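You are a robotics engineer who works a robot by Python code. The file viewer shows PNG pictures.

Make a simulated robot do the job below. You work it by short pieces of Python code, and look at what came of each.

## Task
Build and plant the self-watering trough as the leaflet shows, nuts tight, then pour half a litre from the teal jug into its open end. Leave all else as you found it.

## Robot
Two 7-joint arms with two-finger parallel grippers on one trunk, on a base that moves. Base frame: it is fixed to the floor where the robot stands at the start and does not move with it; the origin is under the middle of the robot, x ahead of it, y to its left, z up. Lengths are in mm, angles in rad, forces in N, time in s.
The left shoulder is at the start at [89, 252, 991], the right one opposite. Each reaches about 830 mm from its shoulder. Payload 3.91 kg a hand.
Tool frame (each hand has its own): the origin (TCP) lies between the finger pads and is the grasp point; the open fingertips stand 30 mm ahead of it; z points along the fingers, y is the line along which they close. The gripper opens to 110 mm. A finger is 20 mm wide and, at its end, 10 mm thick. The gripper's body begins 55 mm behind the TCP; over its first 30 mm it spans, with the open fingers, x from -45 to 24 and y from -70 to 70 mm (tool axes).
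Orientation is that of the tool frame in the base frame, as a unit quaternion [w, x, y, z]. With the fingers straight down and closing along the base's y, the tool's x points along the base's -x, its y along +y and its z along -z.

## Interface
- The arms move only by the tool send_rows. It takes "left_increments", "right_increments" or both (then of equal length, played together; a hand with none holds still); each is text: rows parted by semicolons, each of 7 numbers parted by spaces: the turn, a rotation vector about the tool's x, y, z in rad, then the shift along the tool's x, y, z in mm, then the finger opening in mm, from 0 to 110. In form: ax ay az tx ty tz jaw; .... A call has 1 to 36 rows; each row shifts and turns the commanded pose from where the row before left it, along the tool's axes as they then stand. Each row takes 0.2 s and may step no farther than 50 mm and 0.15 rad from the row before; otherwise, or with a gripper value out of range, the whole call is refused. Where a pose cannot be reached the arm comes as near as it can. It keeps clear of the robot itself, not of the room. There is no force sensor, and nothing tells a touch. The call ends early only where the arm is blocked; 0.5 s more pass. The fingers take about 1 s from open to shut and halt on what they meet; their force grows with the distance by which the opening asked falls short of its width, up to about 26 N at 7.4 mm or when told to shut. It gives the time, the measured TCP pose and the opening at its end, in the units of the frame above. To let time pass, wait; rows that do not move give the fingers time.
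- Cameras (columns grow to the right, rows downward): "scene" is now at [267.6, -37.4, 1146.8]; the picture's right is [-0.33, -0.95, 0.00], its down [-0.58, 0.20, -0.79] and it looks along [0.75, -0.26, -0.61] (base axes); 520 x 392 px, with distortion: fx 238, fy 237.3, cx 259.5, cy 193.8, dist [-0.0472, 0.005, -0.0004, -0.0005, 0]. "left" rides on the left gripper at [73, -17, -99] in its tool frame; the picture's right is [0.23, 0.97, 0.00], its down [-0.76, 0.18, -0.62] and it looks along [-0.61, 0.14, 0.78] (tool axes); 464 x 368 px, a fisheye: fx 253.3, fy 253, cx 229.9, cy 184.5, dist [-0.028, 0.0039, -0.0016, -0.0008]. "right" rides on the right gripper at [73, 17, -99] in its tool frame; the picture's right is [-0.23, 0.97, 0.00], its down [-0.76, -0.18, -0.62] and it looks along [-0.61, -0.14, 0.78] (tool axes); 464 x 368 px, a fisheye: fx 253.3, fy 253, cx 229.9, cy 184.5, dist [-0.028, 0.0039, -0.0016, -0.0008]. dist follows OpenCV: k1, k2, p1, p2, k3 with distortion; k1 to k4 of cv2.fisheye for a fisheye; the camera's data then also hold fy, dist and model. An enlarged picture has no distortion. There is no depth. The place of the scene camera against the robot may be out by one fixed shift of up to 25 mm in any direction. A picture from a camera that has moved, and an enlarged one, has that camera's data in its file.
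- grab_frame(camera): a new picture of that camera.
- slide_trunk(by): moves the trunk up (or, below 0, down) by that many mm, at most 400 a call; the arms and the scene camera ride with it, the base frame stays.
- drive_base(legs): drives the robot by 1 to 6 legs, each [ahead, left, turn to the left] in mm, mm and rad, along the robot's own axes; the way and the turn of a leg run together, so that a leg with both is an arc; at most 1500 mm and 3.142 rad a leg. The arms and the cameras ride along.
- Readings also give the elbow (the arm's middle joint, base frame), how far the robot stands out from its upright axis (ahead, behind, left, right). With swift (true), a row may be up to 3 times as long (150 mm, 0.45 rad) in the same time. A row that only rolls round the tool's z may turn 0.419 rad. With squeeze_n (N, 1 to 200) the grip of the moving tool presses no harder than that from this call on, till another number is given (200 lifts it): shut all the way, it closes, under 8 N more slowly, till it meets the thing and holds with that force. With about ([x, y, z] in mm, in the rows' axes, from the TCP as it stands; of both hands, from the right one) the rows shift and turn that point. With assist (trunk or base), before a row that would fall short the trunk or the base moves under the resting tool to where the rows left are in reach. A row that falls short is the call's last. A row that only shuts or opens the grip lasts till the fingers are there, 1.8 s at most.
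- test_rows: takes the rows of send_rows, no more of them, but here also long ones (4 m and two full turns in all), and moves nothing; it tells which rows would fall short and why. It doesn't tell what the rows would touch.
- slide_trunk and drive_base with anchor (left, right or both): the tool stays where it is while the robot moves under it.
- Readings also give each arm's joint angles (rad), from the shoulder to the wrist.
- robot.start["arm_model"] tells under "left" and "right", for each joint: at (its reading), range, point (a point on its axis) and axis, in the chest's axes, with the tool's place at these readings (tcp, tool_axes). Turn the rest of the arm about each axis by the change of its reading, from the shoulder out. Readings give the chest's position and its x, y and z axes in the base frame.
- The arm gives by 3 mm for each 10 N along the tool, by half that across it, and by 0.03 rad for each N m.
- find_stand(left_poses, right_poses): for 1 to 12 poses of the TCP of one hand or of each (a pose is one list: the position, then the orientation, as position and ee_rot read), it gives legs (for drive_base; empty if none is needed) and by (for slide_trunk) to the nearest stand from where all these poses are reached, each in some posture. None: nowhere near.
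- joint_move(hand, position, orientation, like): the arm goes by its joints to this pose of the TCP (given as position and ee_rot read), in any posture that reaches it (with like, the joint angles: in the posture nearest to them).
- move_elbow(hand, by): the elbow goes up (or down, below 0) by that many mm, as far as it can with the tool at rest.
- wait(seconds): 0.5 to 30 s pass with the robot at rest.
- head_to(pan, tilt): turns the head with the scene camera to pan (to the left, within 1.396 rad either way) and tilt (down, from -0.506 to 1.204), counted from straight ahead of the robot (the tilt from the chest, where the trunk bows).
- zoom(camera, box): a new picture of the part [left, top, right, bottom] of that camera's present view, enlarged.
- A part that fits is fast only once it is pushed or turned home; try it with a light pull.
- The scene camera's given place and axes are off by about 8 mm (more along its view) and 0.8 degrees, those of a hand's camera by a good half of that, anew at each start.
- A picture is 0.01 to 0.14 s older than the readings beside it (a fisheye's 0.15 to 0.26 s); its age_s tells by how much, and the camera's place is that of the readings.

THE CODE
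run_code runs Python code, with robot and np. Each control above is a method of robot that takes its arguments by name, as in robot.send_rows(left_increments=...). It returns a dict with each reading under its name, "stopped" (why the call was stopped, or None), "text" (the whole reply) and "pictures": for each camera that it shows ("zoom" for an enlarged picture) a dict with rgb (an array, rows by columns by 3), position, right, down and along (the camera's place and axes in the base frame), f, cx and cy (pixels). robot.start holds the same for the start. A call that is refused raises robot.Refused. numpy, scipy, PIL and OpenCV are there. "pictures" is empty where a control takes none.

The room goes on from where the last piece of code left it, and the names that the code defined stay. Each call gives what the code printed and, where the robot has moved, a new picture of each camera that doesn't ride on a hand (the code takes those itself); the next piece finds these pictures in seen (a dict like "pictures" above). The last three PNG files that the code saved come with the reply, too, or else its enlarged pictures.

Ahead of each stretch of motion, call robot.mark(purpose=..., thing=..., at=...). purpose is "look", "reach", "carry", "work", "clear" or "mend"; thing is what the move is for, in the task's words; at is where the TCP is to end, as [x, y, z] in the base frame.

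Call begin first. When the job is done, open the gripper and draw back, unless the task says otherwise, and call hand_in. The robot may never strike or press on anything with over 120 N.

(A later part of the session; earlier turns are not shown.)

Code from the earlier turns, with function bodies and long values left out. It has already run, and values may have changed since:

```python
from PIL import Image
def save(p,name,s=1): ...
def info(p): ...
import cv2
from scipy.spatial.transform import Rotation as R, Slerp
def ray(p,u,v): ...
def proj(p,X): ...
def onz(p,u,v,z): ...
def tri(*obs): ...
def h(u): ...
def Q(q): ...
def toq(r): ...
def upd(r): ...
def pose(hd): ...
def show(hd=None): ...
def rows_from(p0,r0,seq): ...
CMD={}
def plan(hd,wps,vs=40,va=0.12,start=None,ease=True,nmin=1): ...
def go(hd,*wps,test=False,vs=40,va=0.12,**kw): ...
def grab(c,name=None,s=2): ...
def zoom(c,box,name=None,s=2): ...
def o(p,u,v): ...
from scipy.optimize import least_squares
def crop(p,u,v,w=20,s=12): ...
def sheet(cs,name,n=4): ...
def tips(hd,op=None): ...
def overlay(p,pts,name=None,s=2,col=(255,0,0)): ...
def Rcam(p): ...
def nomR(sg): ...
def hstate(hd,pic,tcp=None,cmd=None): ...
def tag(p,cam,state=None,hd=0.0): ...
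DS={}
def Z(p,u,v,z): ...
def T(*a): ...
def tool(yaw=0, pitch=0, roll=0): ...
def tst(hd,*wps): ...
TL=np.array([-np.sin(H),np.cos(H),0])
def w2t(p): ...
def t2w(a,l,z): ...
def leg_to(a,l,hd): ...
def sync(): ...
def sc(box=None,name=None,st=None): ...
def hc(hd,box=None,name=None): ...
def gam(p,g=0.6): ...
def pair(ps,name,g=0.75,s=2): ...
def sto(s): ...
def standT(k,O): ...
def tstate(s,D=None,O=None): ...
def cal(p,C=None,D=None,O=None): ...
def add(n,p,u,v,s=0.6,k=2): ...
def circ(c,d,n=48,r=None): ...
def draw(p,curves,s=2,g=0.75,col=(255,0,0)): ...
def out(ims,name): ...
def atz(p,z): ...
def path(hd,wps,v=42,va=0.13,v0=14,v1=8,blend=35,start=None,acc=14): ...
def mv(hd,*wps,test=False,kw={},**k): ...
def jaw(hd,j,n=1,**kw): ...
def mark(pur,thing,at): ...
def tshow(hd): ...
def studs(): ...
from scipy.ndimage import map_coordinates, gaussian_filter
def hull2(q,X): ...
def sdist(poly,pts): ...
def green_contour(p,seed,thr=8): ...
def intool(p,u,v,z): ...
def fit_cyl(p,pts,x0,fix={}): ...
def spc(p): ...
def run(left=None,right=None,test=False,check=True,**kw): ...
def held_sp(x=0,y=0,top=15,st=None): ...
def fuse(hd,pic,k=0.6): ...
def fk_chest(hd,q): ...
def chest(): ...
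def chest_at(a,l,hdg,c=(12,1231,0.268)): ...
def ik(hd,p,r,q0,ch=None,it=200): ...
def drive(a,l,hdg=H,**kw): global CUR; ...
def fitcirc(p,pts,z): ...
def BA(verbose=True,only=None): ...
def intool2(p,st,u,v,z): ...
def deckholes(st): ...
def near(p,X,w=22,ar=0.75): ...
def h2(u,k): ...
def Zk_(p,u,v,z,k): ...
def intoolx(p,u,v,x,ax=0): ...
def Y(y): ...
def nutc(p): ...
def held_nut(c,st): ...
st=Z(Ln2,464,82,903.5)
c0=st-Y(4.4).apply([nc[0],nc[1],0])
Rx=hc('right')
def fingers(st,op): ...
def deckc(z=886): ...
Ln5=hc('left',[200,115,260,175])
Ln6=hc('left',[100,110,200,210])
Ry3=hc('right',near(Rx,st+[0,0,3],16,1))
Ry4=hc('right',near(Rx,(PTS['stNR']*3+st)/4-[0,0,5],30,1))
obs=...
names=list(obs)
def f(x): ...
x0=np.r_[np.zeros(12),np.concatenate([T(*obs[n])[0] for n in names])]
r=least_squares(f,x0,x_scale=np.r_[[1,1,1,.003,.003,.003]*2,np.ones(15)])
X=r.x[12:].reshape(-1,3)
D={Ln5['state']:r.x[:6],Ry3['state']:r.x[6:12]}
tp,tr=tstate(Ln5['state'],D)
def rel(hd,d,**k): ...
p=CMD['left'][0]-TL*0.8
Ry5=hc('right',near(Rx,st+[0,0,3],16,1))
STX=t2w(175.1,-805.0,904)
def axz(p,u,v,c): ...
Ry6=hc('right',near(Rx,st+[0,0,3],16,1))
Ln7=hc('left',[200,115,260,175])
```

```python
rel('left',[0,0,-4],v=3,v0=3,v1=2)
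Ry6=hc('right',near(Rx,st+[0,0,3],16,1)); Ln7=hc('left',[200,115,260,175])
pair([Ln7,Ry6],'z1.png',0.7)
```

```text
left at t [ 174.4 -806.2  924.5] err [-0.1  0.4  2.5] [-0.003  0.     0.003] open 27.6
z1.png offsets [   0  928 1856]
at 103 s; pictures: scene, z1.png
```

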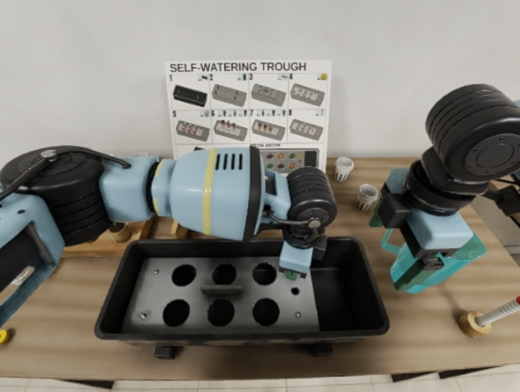

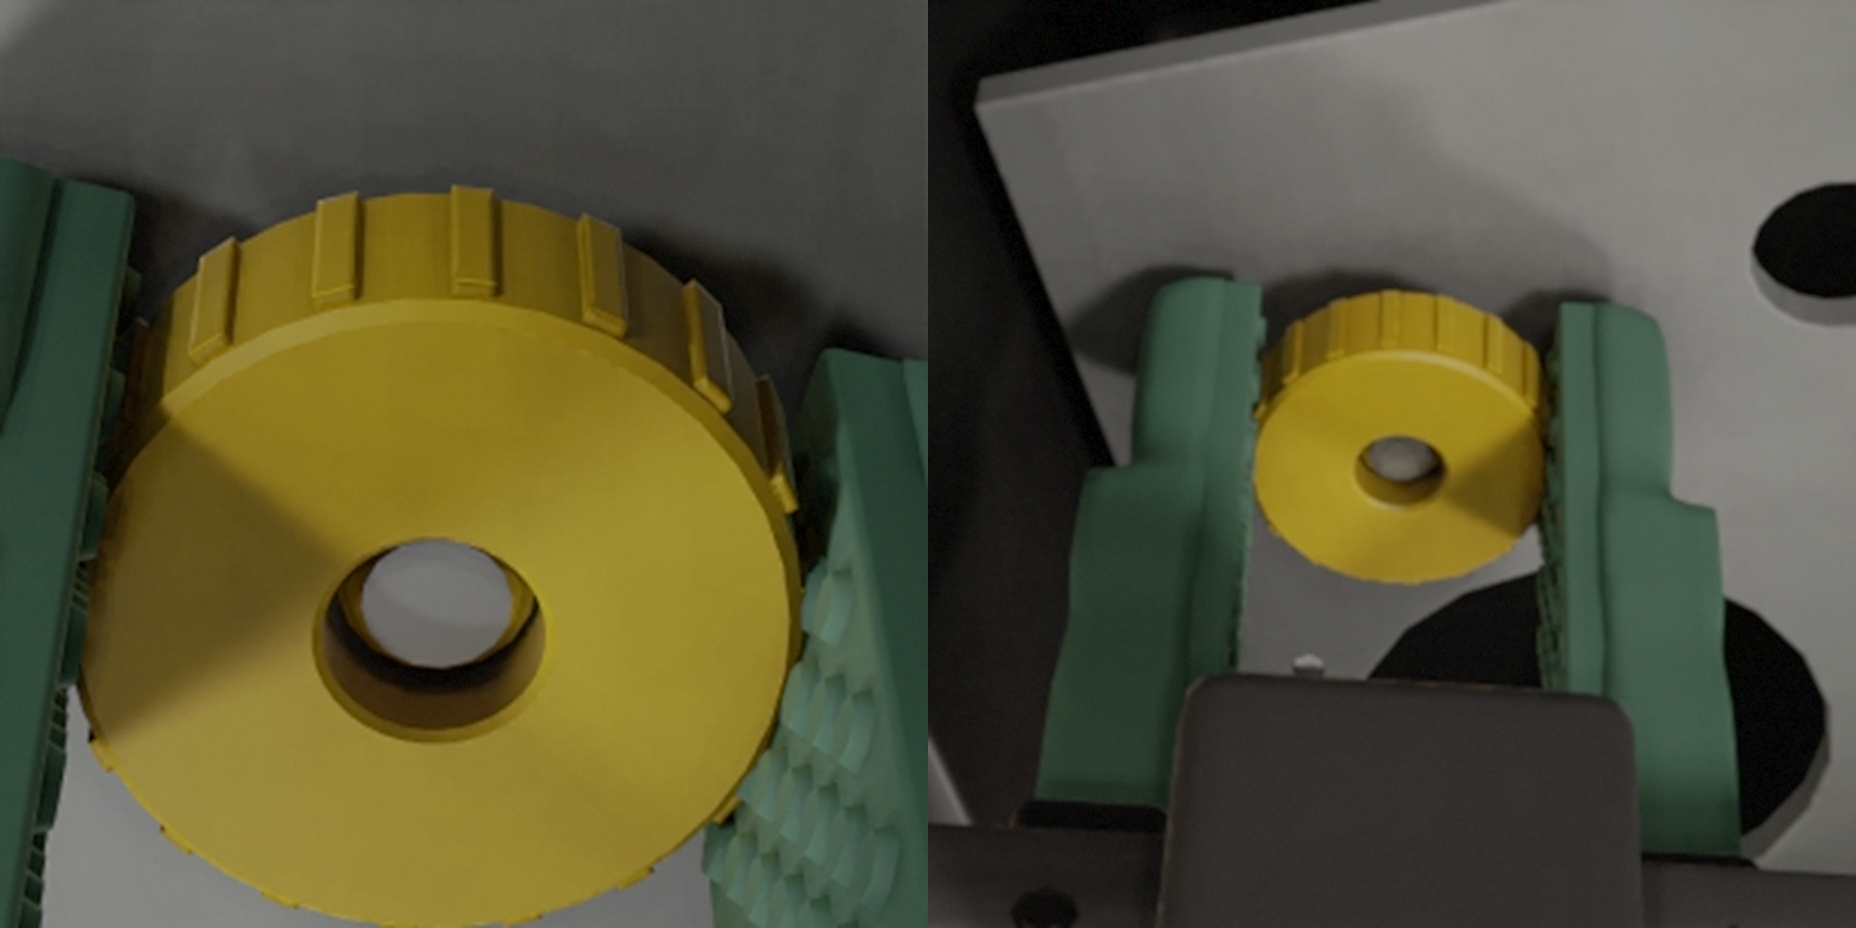

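```python
def screw(hd,ang,dz=0.,step=0.3,j=0):
    p,r,_=CMD[hd]; n=int(np.ceil(abs(ang)/step)); 
    return [(p-[0,0,dz*i/n],r*R.from_rotvec([0,0,ang*i/n]),j) for i in range(1,n+1)]
try: run(left=screw('left',2.8,0.7),test=True)
except Exception as e: print('E',e)
try:
    run(left=screw('left',2.8,0.7))
except robot.Refused as e:
    print('refused',e); run(left=screw('left',2.8,0.))
tshow('left')
Ry6=hc('right',near(Rx,st+[0,0,3],16,1)); Ln7=hc('left',[200,115,260,175])
pair([Ln7,Ry6],'z1.png',0.7)
```

```text
10 rows: every row is in reach
left at t [ 173.6 -805.3  924.1] err [-1.1  1.   2.8] [ 0.005 -0.006 -0.002] open 27.6
left t [ 173.595 -805.329  924.1  ] q [1.758, 0.007, -1.817, 1.555, -1.656, 1.33, 0.035] elbow [ 144.156 -509.538 1191.   ] [2.967, -2.967]
z1.png offsets [   0  928 1856]
at 106 s; pictures: scene, z1.png
```

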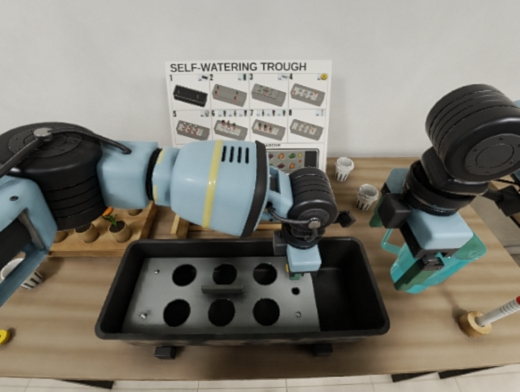

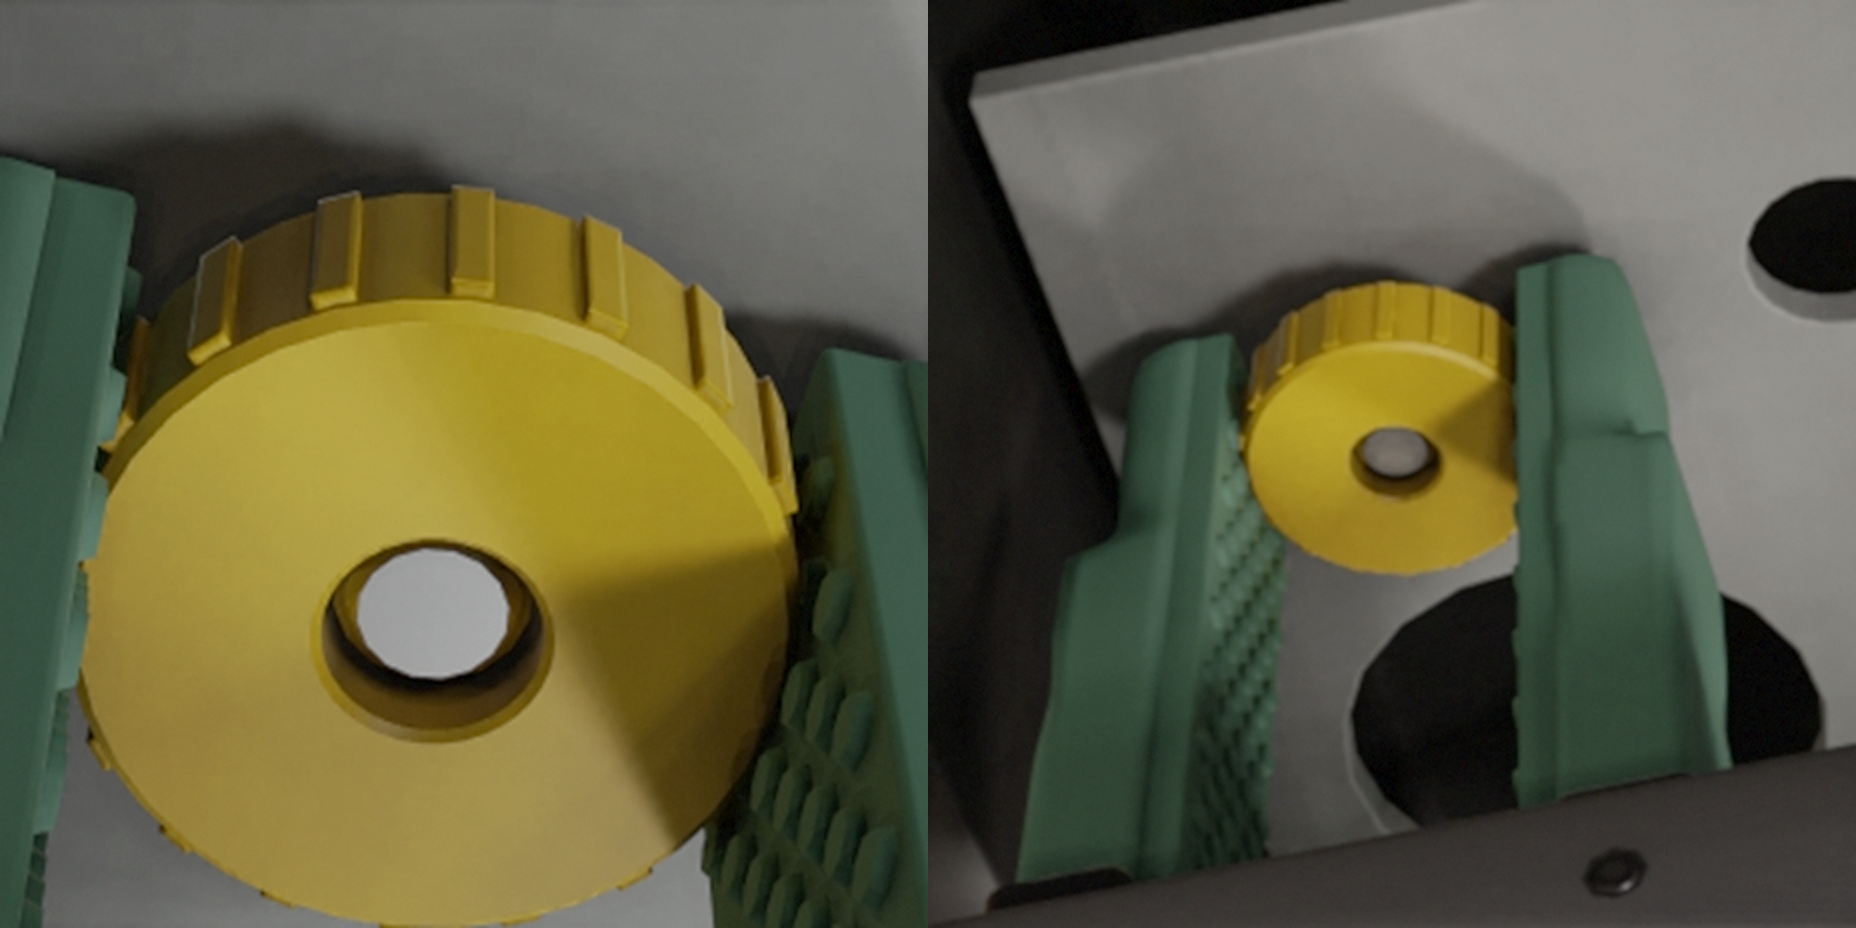

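```python
run(left=screw('left',2.85,0.5))
tshow('left')
Ry6=hc('right',near(Rx,st+[0,0,3],16,1)); Ln7=hc('left',[200,115,260,175])
pair([Ln7,Ry6],'z1.png',0.7)
```

```text
left at t [ 174.6 -807.1  922.6] err [ 0.3 -0.4  1.8] [-0.    -0.    -0.003] open 27.6
left t [ 174.565 -807.055  922.6  ] q [1.792, -0.003, -1.859, 1.552, -1.613, 1.279, -2.815] elbow [ 144.827 -511.595 1200.8  ] [0.175, -5.76]
z1.png offsets [   0  928 1856]
at 108 s; pictures: scene, z1.png
```

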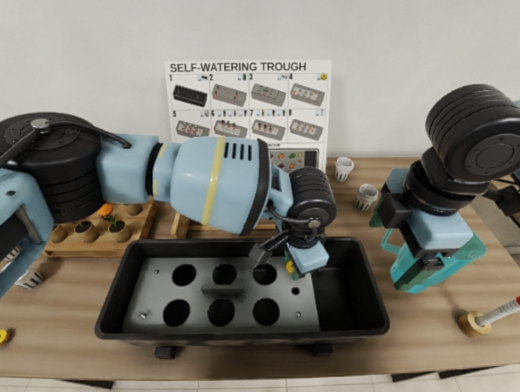

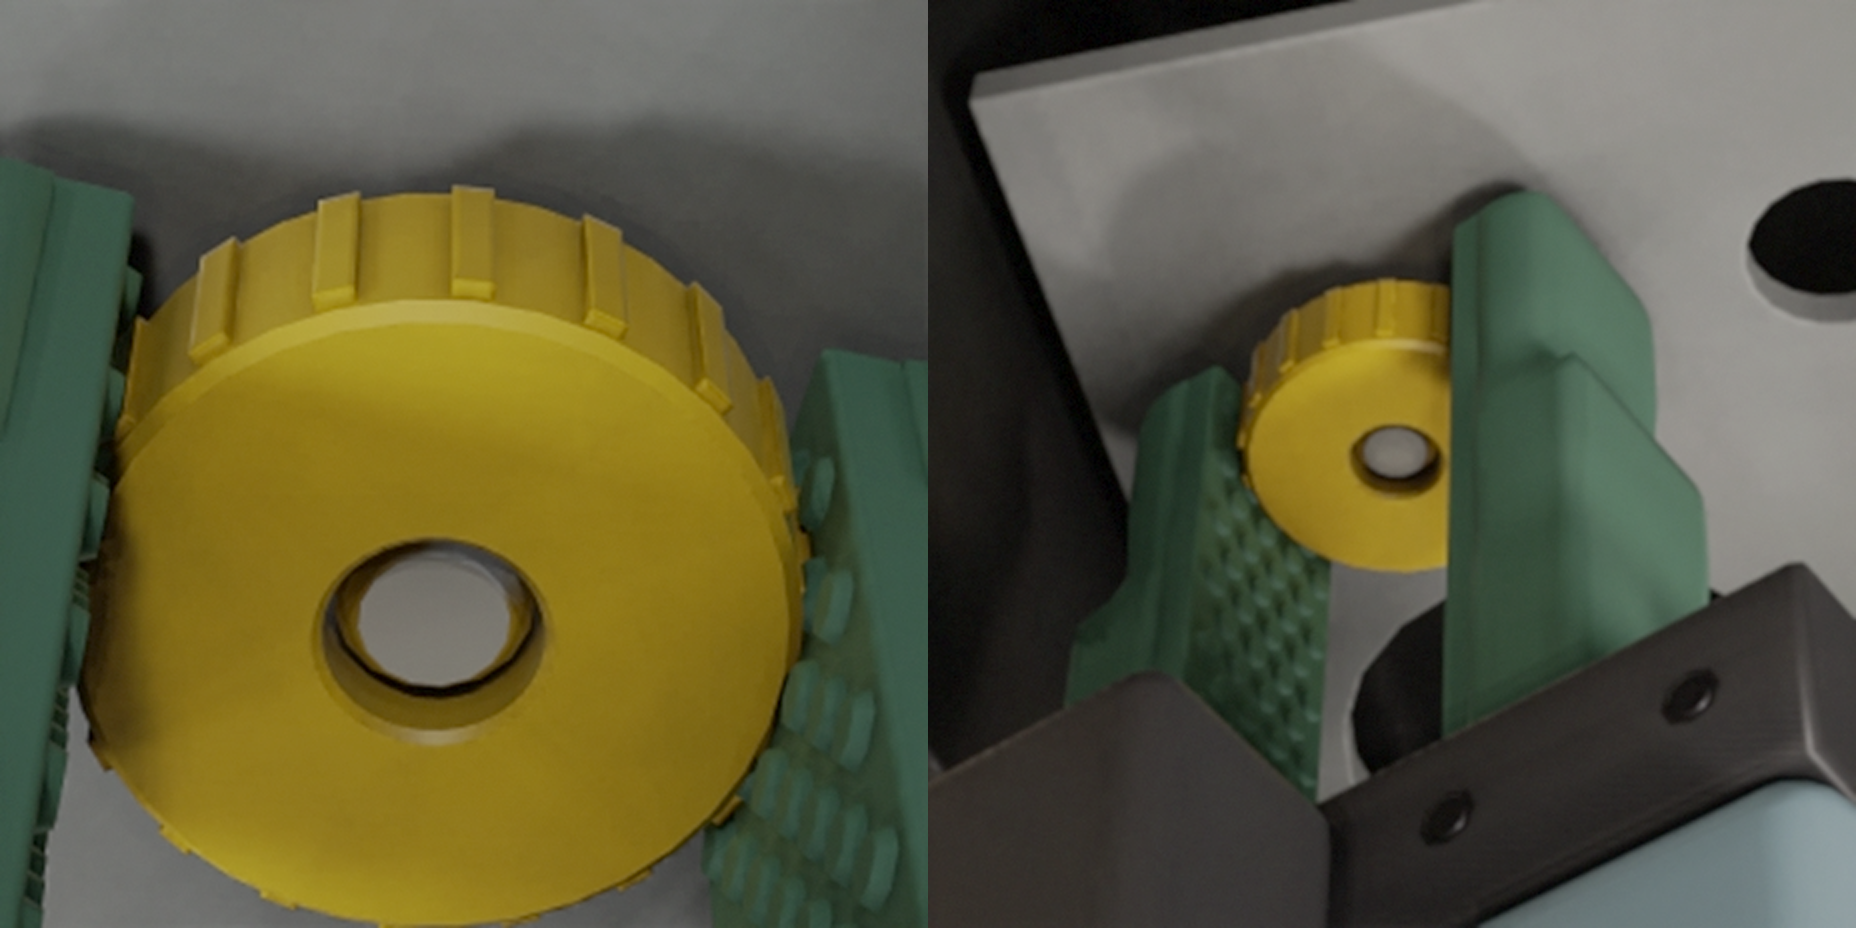

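```python
def stroke(hd,back=5.65,fwd=5.65,dz=1.1,up=0.,op=36):
    p,r,_=CMD[hd]; p=p+[0,0,up]
    seq=[(p,r,op)]; n=int(np.ceil(back/0.41))
    seq+=[(p,r*R.from_rotvec([0,0,-back*i/n]),op) for i in range(1,n+1)]
    seq+=[(p,seq[-1][1],0)]
    run(**{hd:seq})
    a=hc(hd,[200,115,260,175])
    run(**{hd:screw(hd,fwd,dz,0.38)})
    b=hc(hd,[200,115,260,175]); return a,b
a,b=stroke('left',up=1.0)
pair([a,b],'z1.png',0.7)
```

```text
left at t [ 174.8 -806.8  919.8] err [ 0.5 -0.1 -2. ] [0.    0.003 0.   ] open 27.9
left at t [ 173.5 -806.4  919.1] err [-0.9 -0.1 -1.6] [-0.    -0.     0.008] open 27.9
z1.png offsets [   0  928 1856]
at 116 s; pictures: scene, z1.png
```

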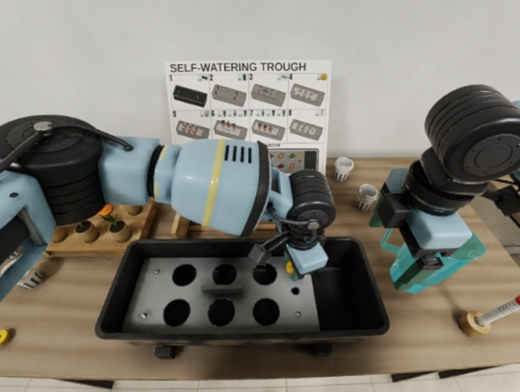

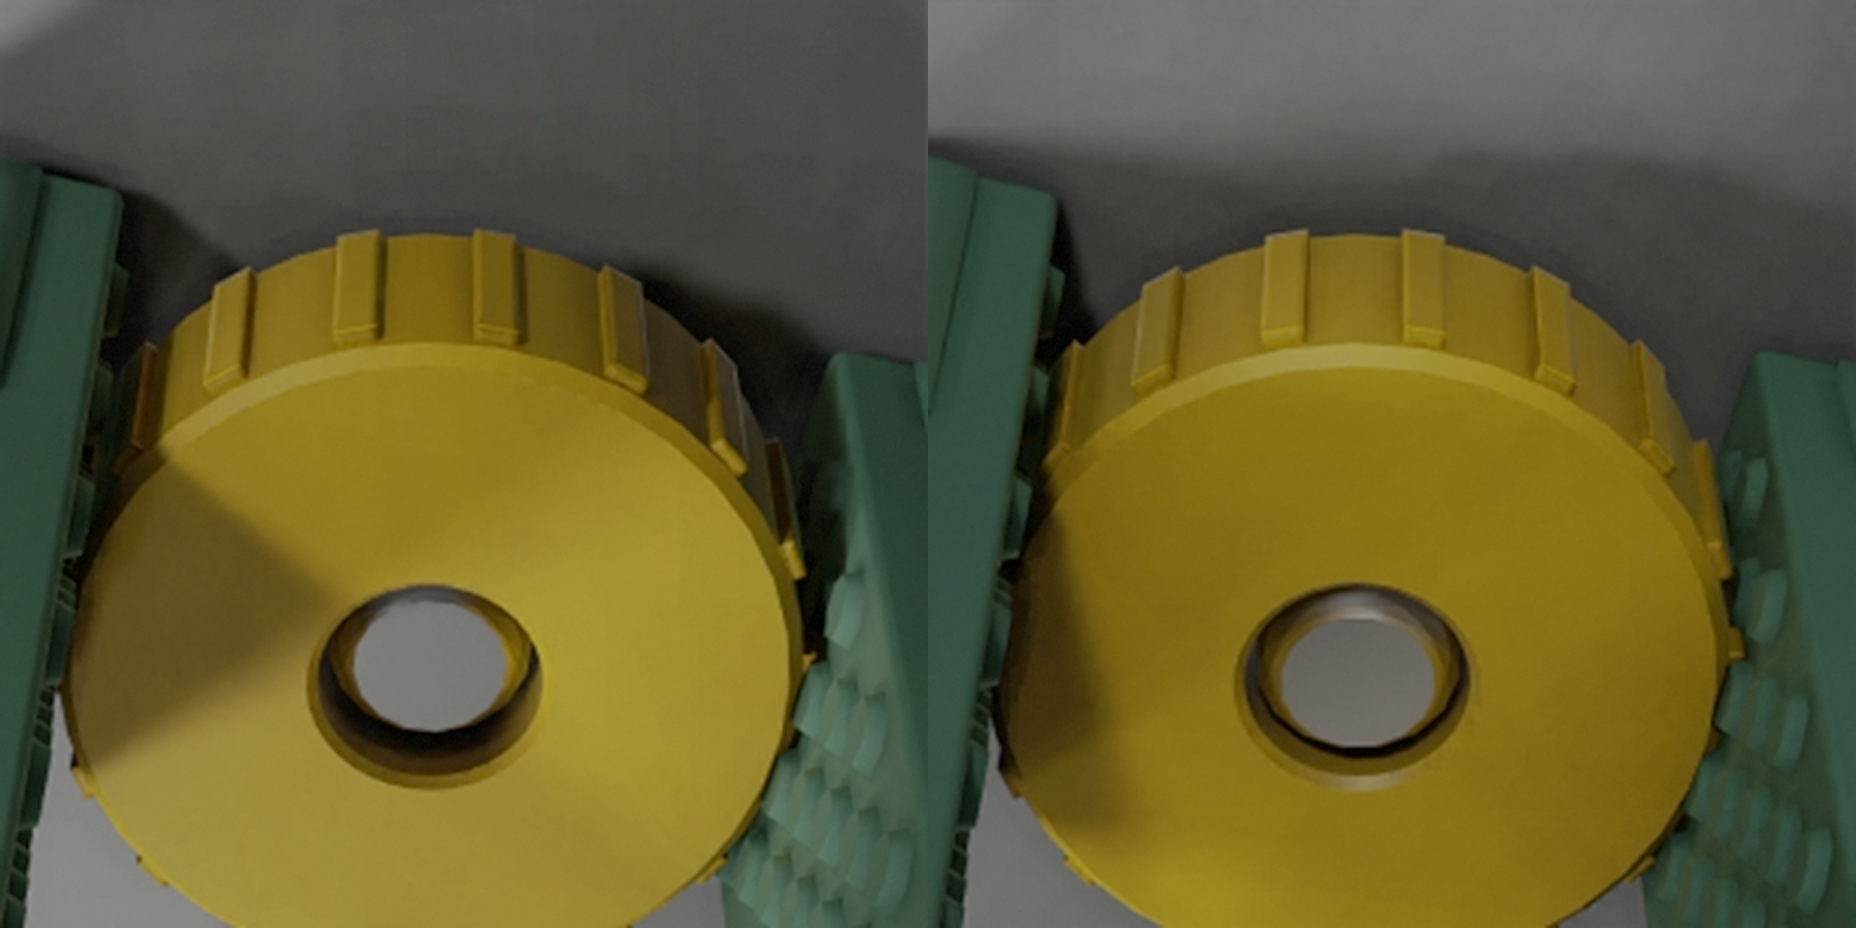

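```python
a,b=stroke('left',up=1.5)
pair([a,b],'z1.png',0.7)
```

```text
left at t [ 173.9 -806.9  920.9] err [-0.4 -0.4 -1.3] [0.    0.003 0.003] open 28.0
left at t [ 173.6 -806.1  919.7] err [-0.9  0.3 -1.4] [0.001 0.002 0.004] open 28.0
z1.png offsets [   0  928 1856]
at 123 s; pictures: scene, z1.png
```

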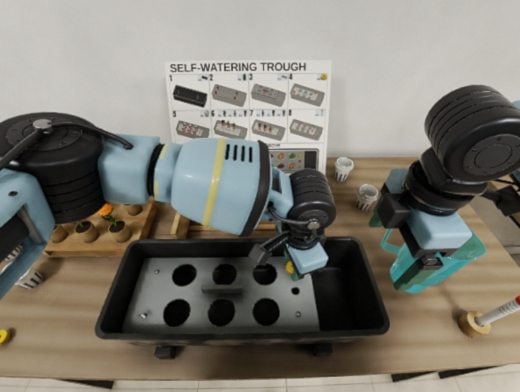

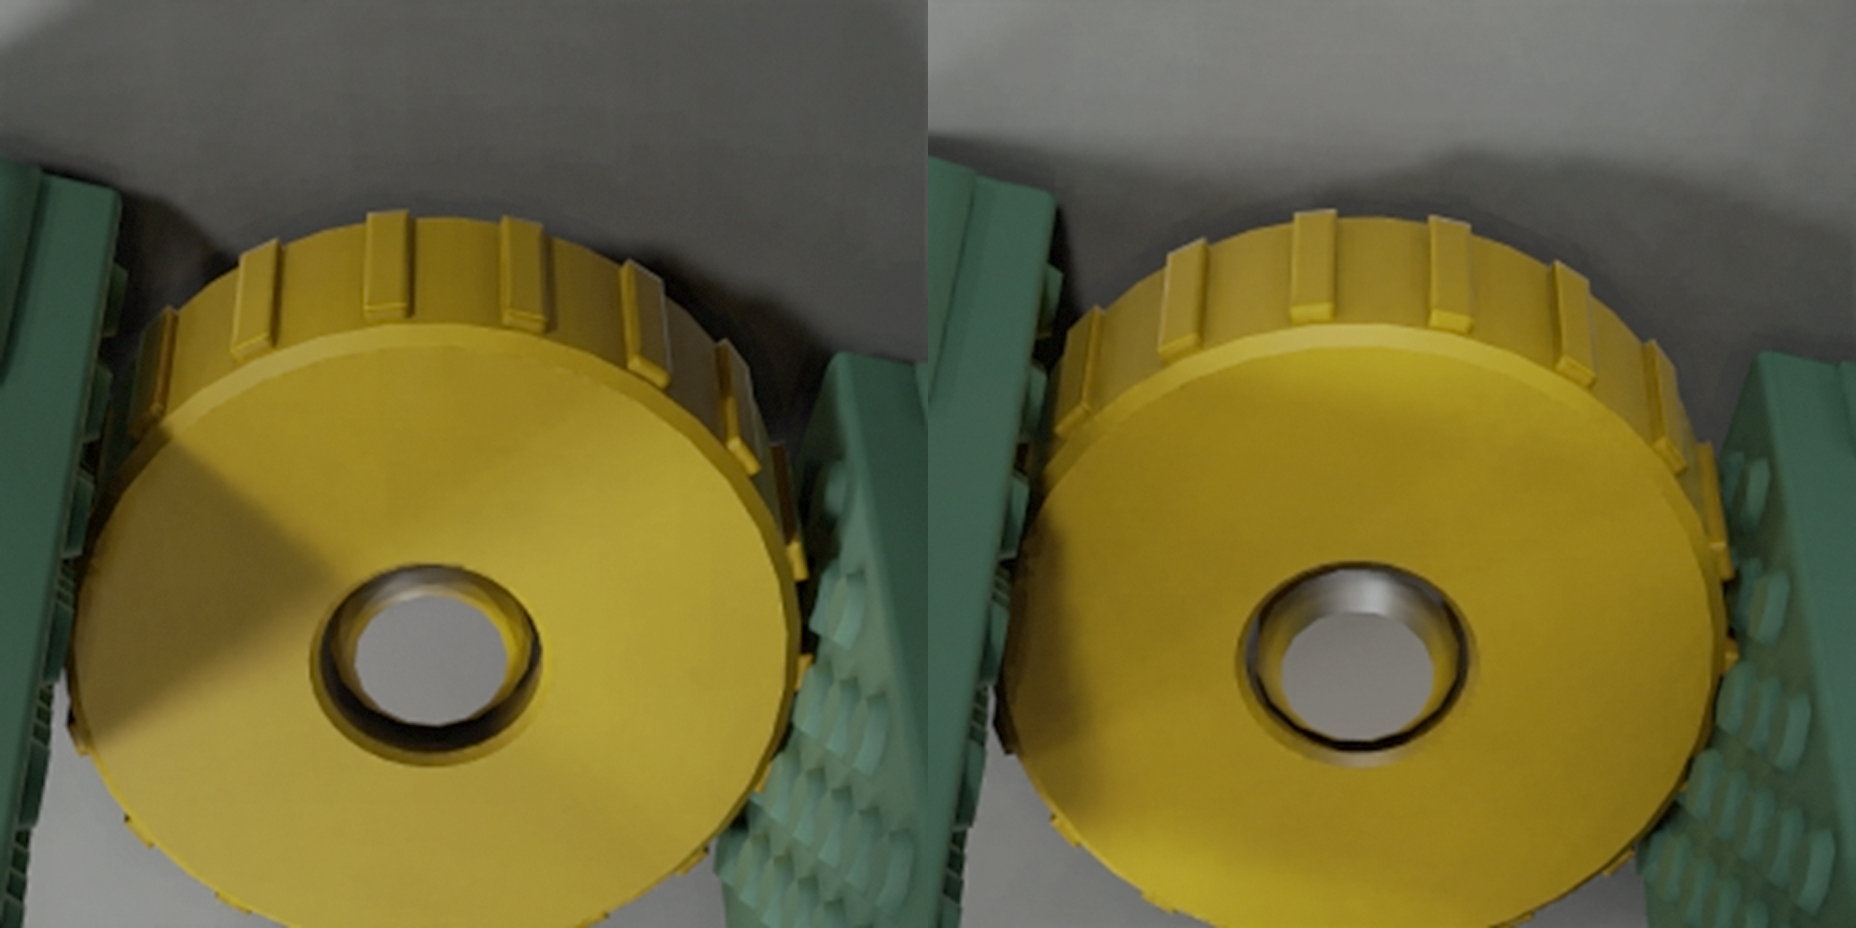

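```python
a,b=stroke('left',up=1.1)
pair([a,b],'z1.png',0.7)
```

```text
left at t [ 173.3 -806.   920. ] err [-1.2  0.3 -2.2] [-0.001 -0.001 -0.003] open 27.9
left at t [ 172.9 -806.1  919.4] err [-1.6  0.1 -1.7] [ 0.002 -0.001  0.006] open 27.9
z1.png offsets [   0  928 1856]
at 130 s; pictures: scene, z1.png
```

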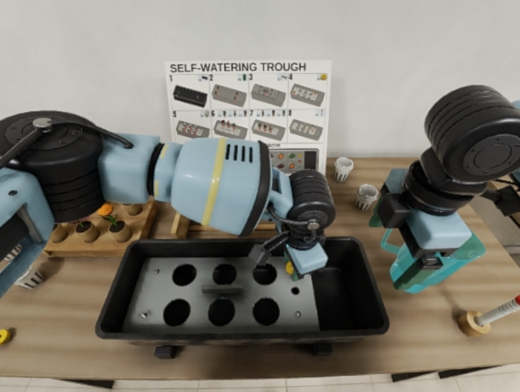

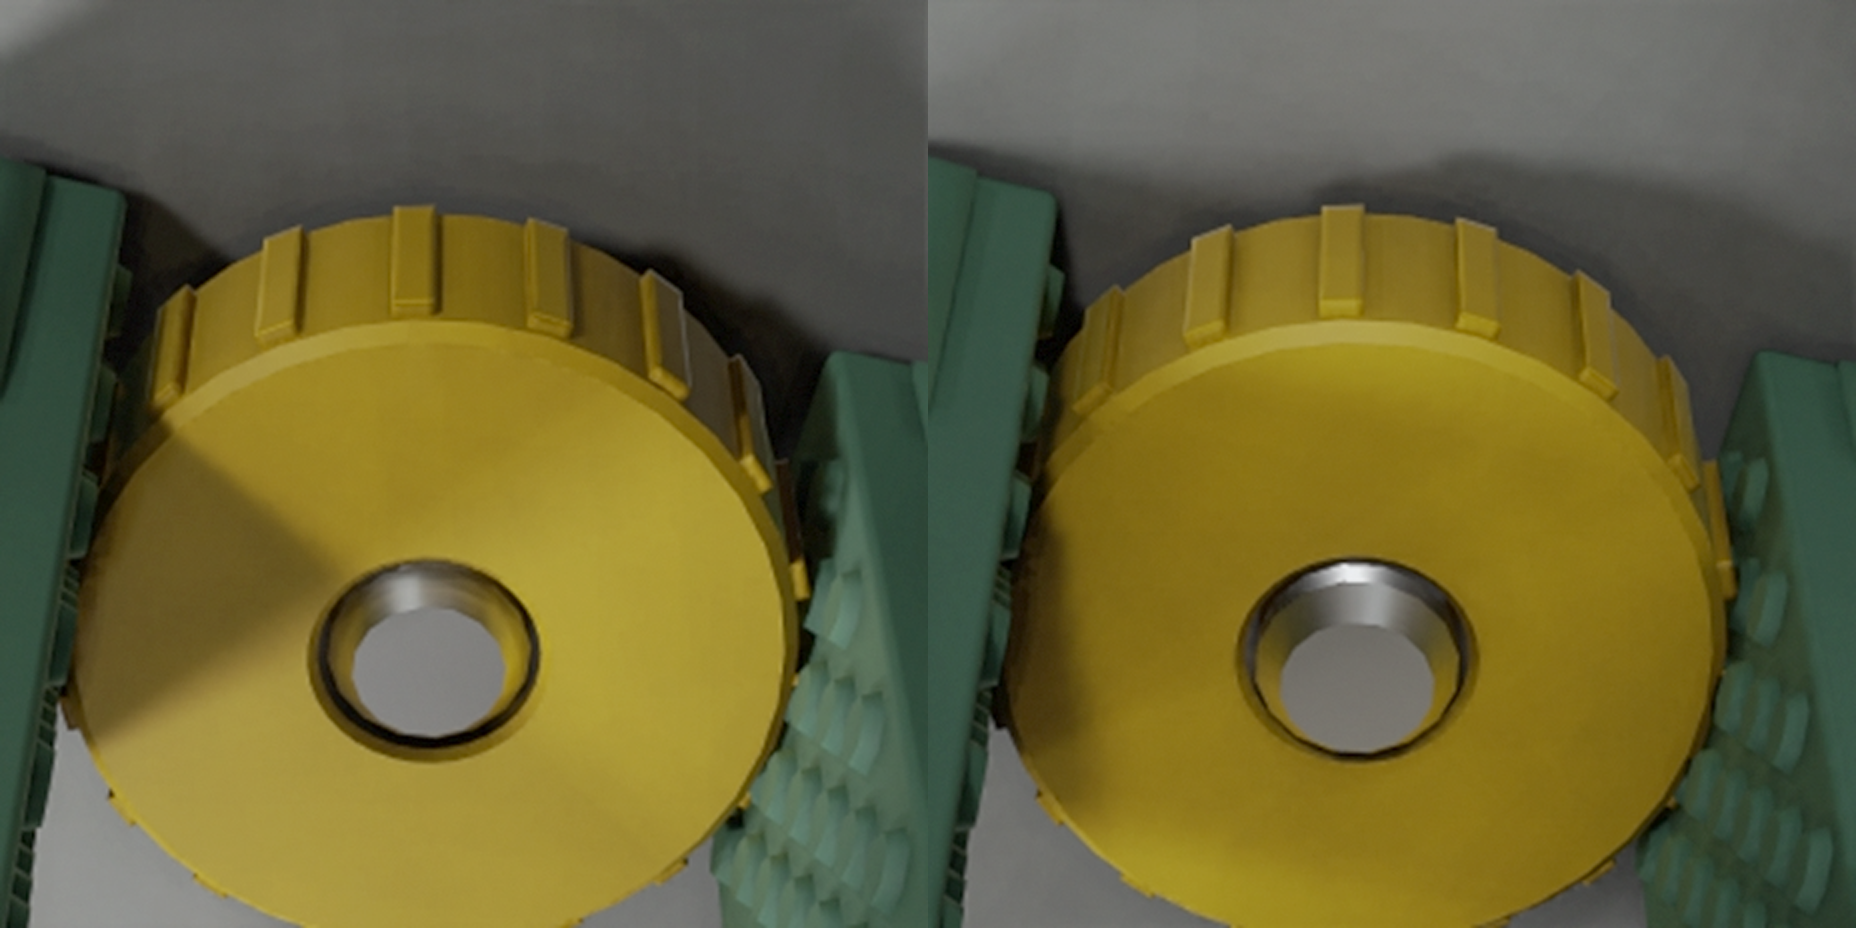

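```python
a,b=stroke('left',up=1.1)
pair([a,b],'z1.png',0.7)
Ry6=hc('right',near(Rx,st+[0,0,3],16,1),'z2.png')
```

```text
left at t [ 174.5 -805.8  919.8] err [-0.1  0.8 -2.4] [0.    0.003 0.003] open 27.6
left at t [ 174.6 -807.8  919.2] err [ 0.5 -1.1 -1.9] [-0.003  0.004 -0.003] open 28.2
z1.png offsets [   0  928 1856]
at 137 s; pictures: scene, z1.png, z2.png
```

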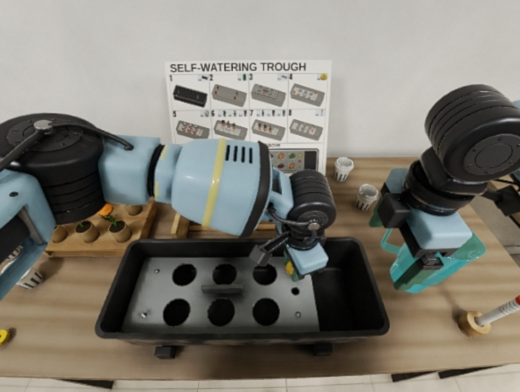

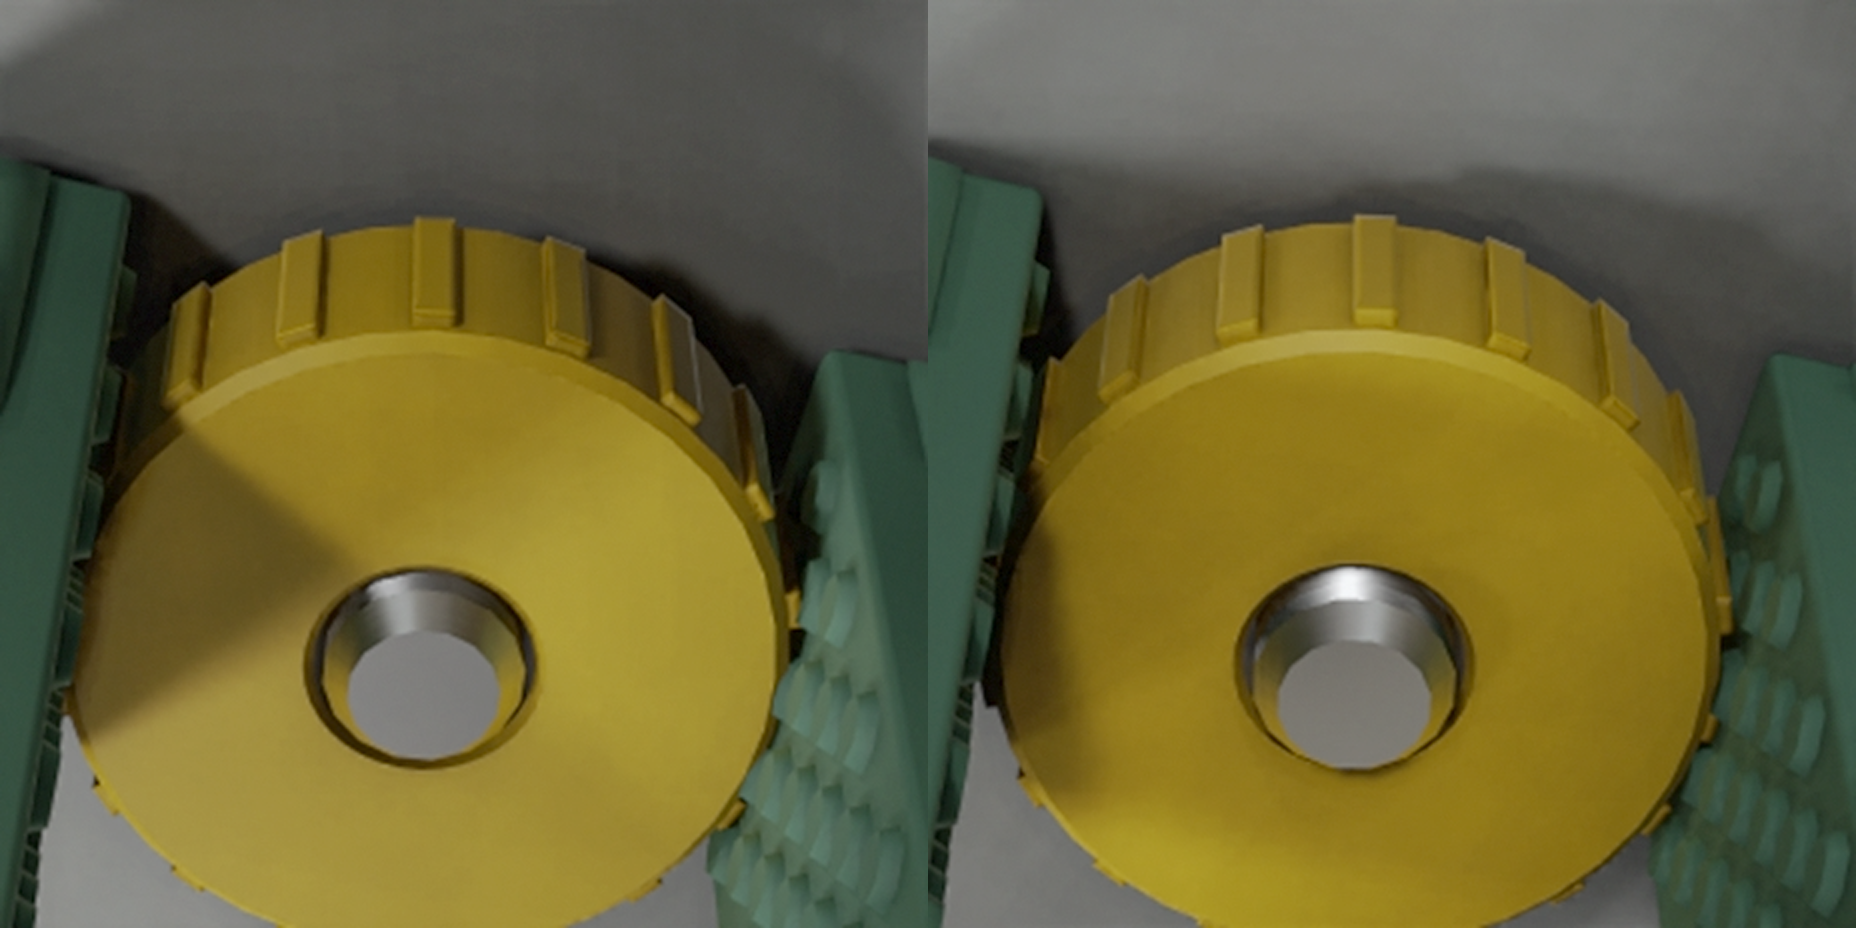

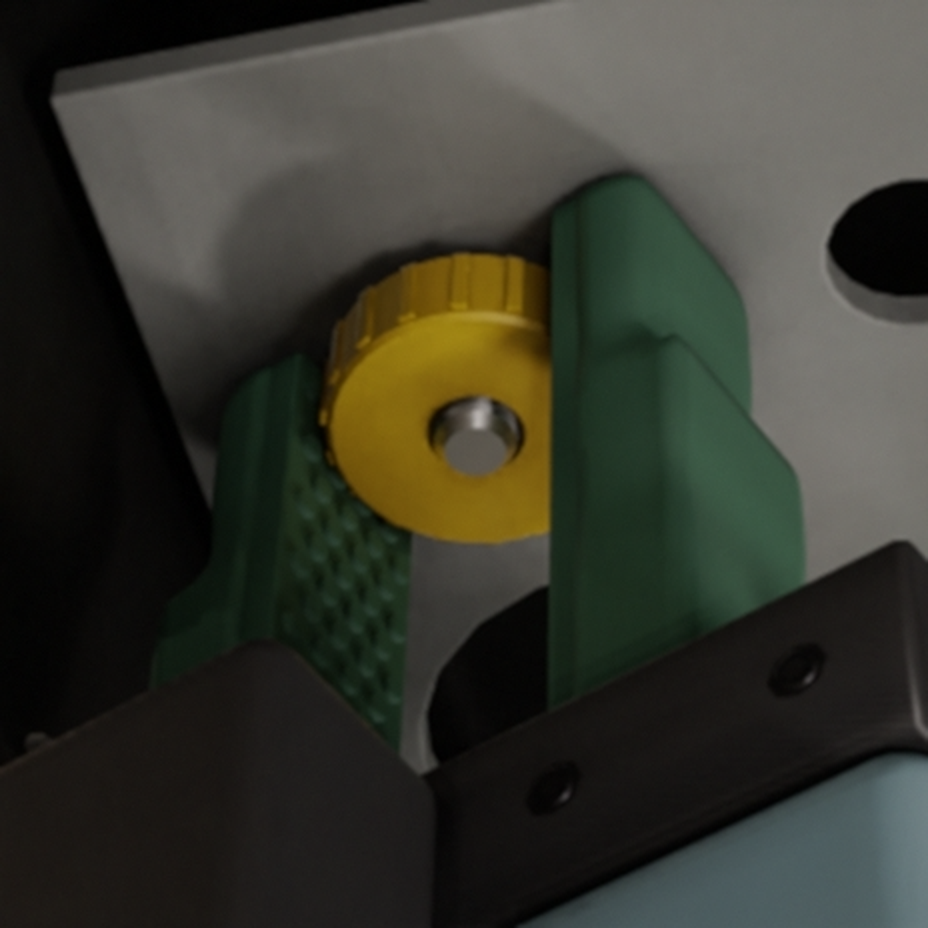

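```python
a,b=stroke('left',back=1.22,fwd=1.22,dz=0.1,up=0.3)
pair([a,b],'z1.png',0.7)
Ry7=hc('right',near(Rx,st+[0,0,3],16,1)); pair([Ry6,Ry7],'z2.png',0.7)
```

```text
left at t [ 174.5 -807.3  919.2] err [ 0.3 -0.7 -2.2] [-0.002  0.002  0.   ] open 27.8
left at t [ 173.5 -806.9  918.7] err [-0.8 -0.5 -2.6] [ 0.003  0.005 -0.005] open 28.2
z1.png offsets [   0  928 1856]
z2.png offsets [   0  928 1856]
at 141 s; pictures: scene, z1.png, z2.png
```

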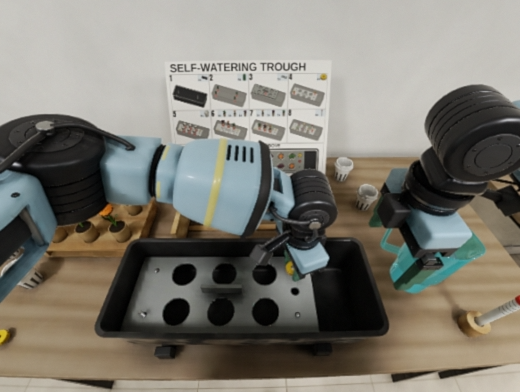

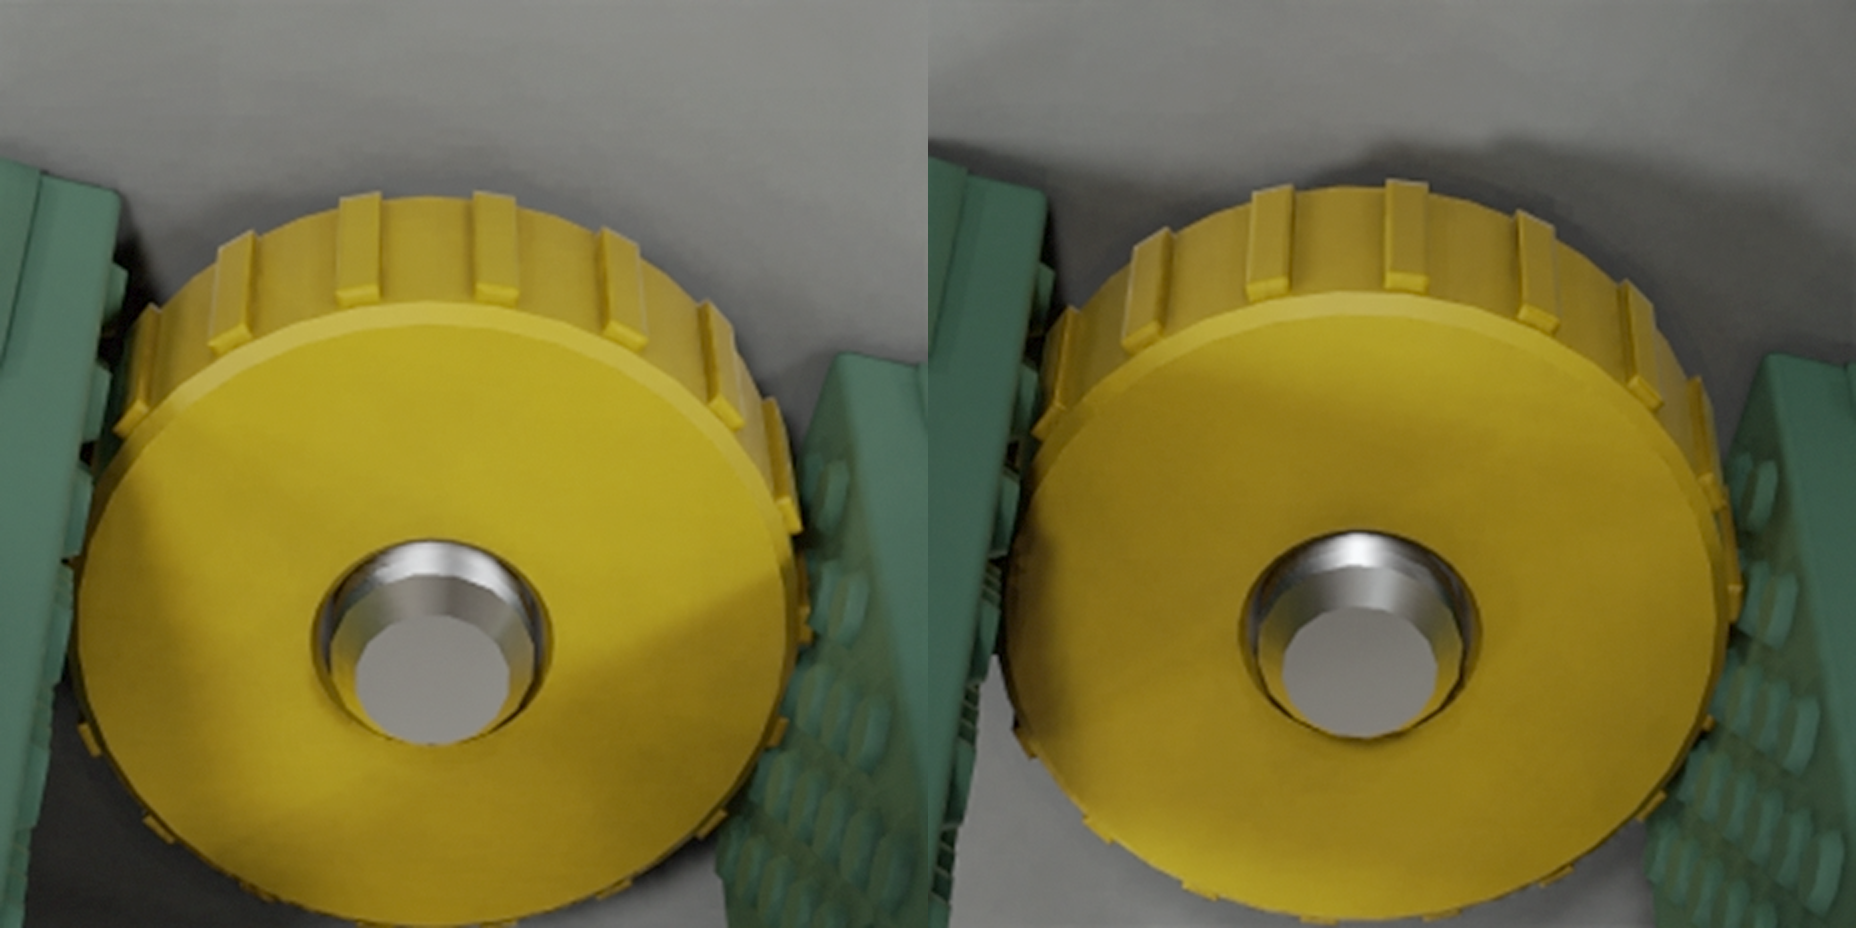

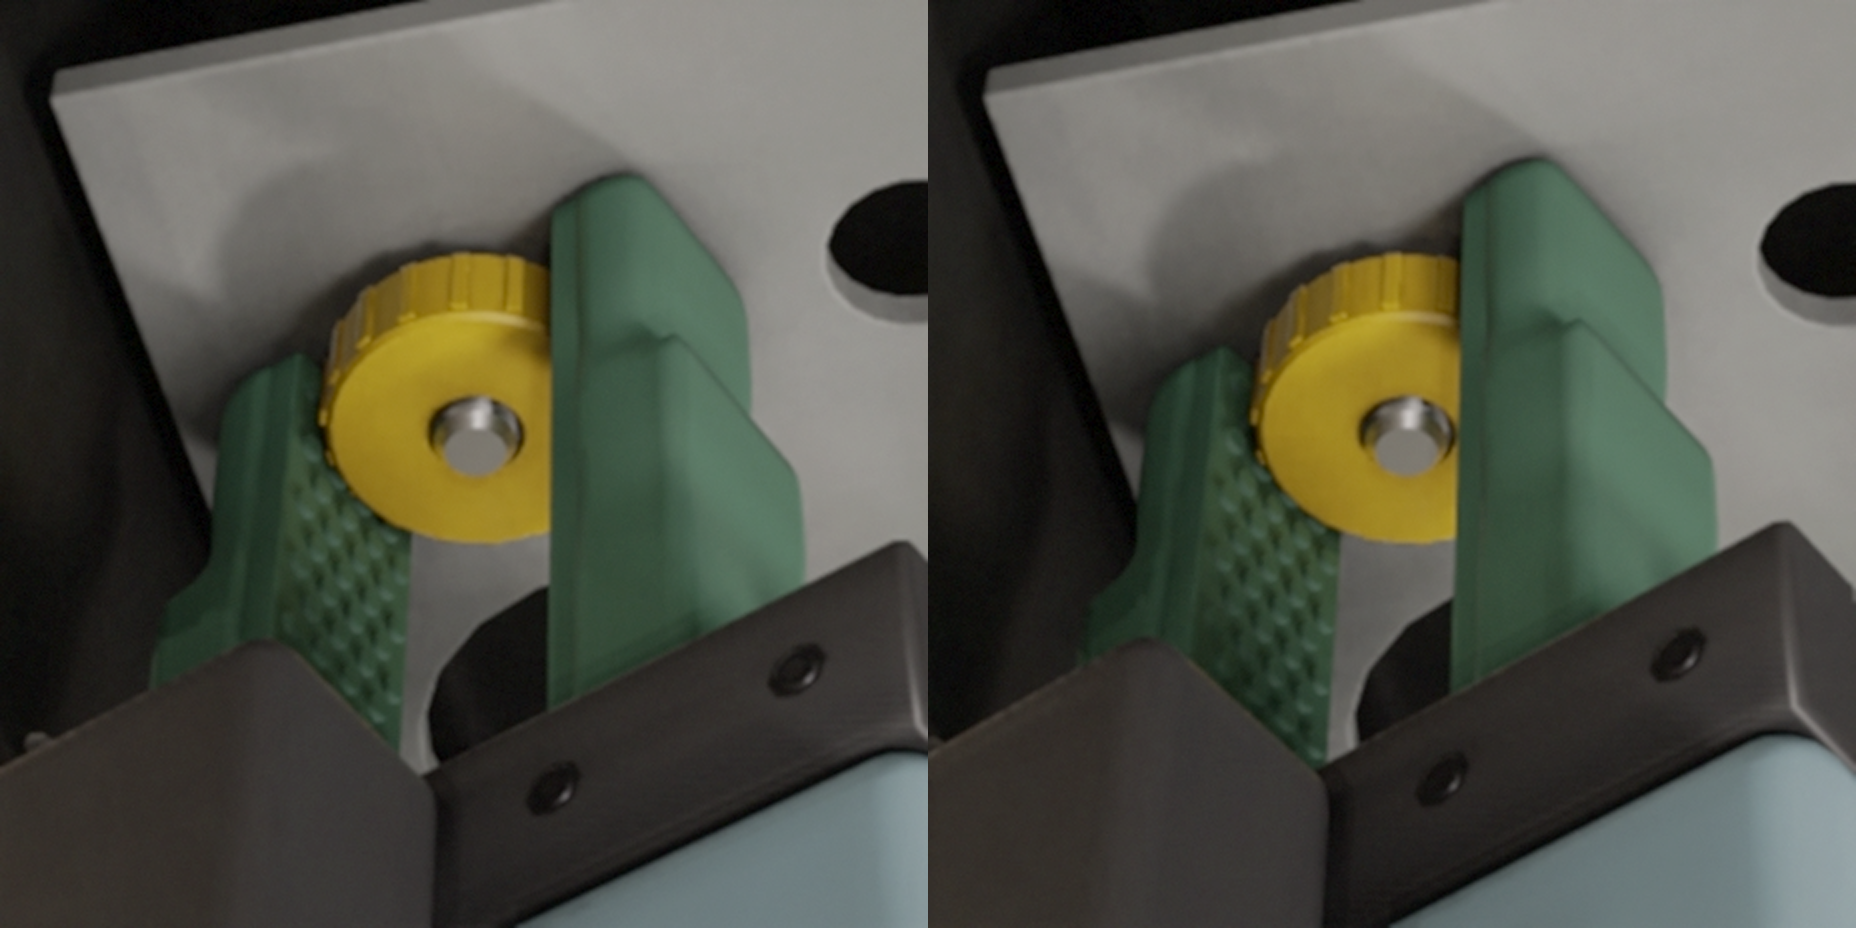

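```python
def ribs(p,cu,cv,z,rad=14.3,dz=-3,rng=None):
    q=cal(p); c=onz(q,h(cu),h(cv),z); th=np.linspace(0,2*np.pi,720,endpoint=False)
    X=c+np.stack([np.cos(th)*rad,np.sin(th)*rad,0*th+dz],1); uv=proj(q,X)
    g=p['rgb'].astype(float).sum(2); return th,map_coordinates(g,[uv[:,1],uv[:,0]],order=3),uv
def unroll(p,cu,cv,z,rad=14.3):
    q=cal(p); c=onz(q,h(cu),h(cv),z); th=np.linspace(-np.pi,np.pi,1440); rows=[]
    for dz in np.linspace(0,-9,40):
        uv=proj(q,c+np.stack([np.cos(th)*rad,np.sin(th)*rad,0*th+dz],1))
        rows.append(np.stack([map_coordinates(gam(p,.6)[...,k].astype(float),[uv[:,1],uv[:,0]],order=1) for k in range(3)],1))
    return np.array(rows).astype('uint8')
ims=[unroll(Ry6,477,432,901),unroll(Ry7,479,432,901),unroll(a,432,641,901),unroll(b,432,633,901)]
Image.fromarray(cv2.resize(np.vstack(ims),None,fx=1.3,fy=3)).save('z1.png')
```

```text
at 141 s; pictures: z1.png
```

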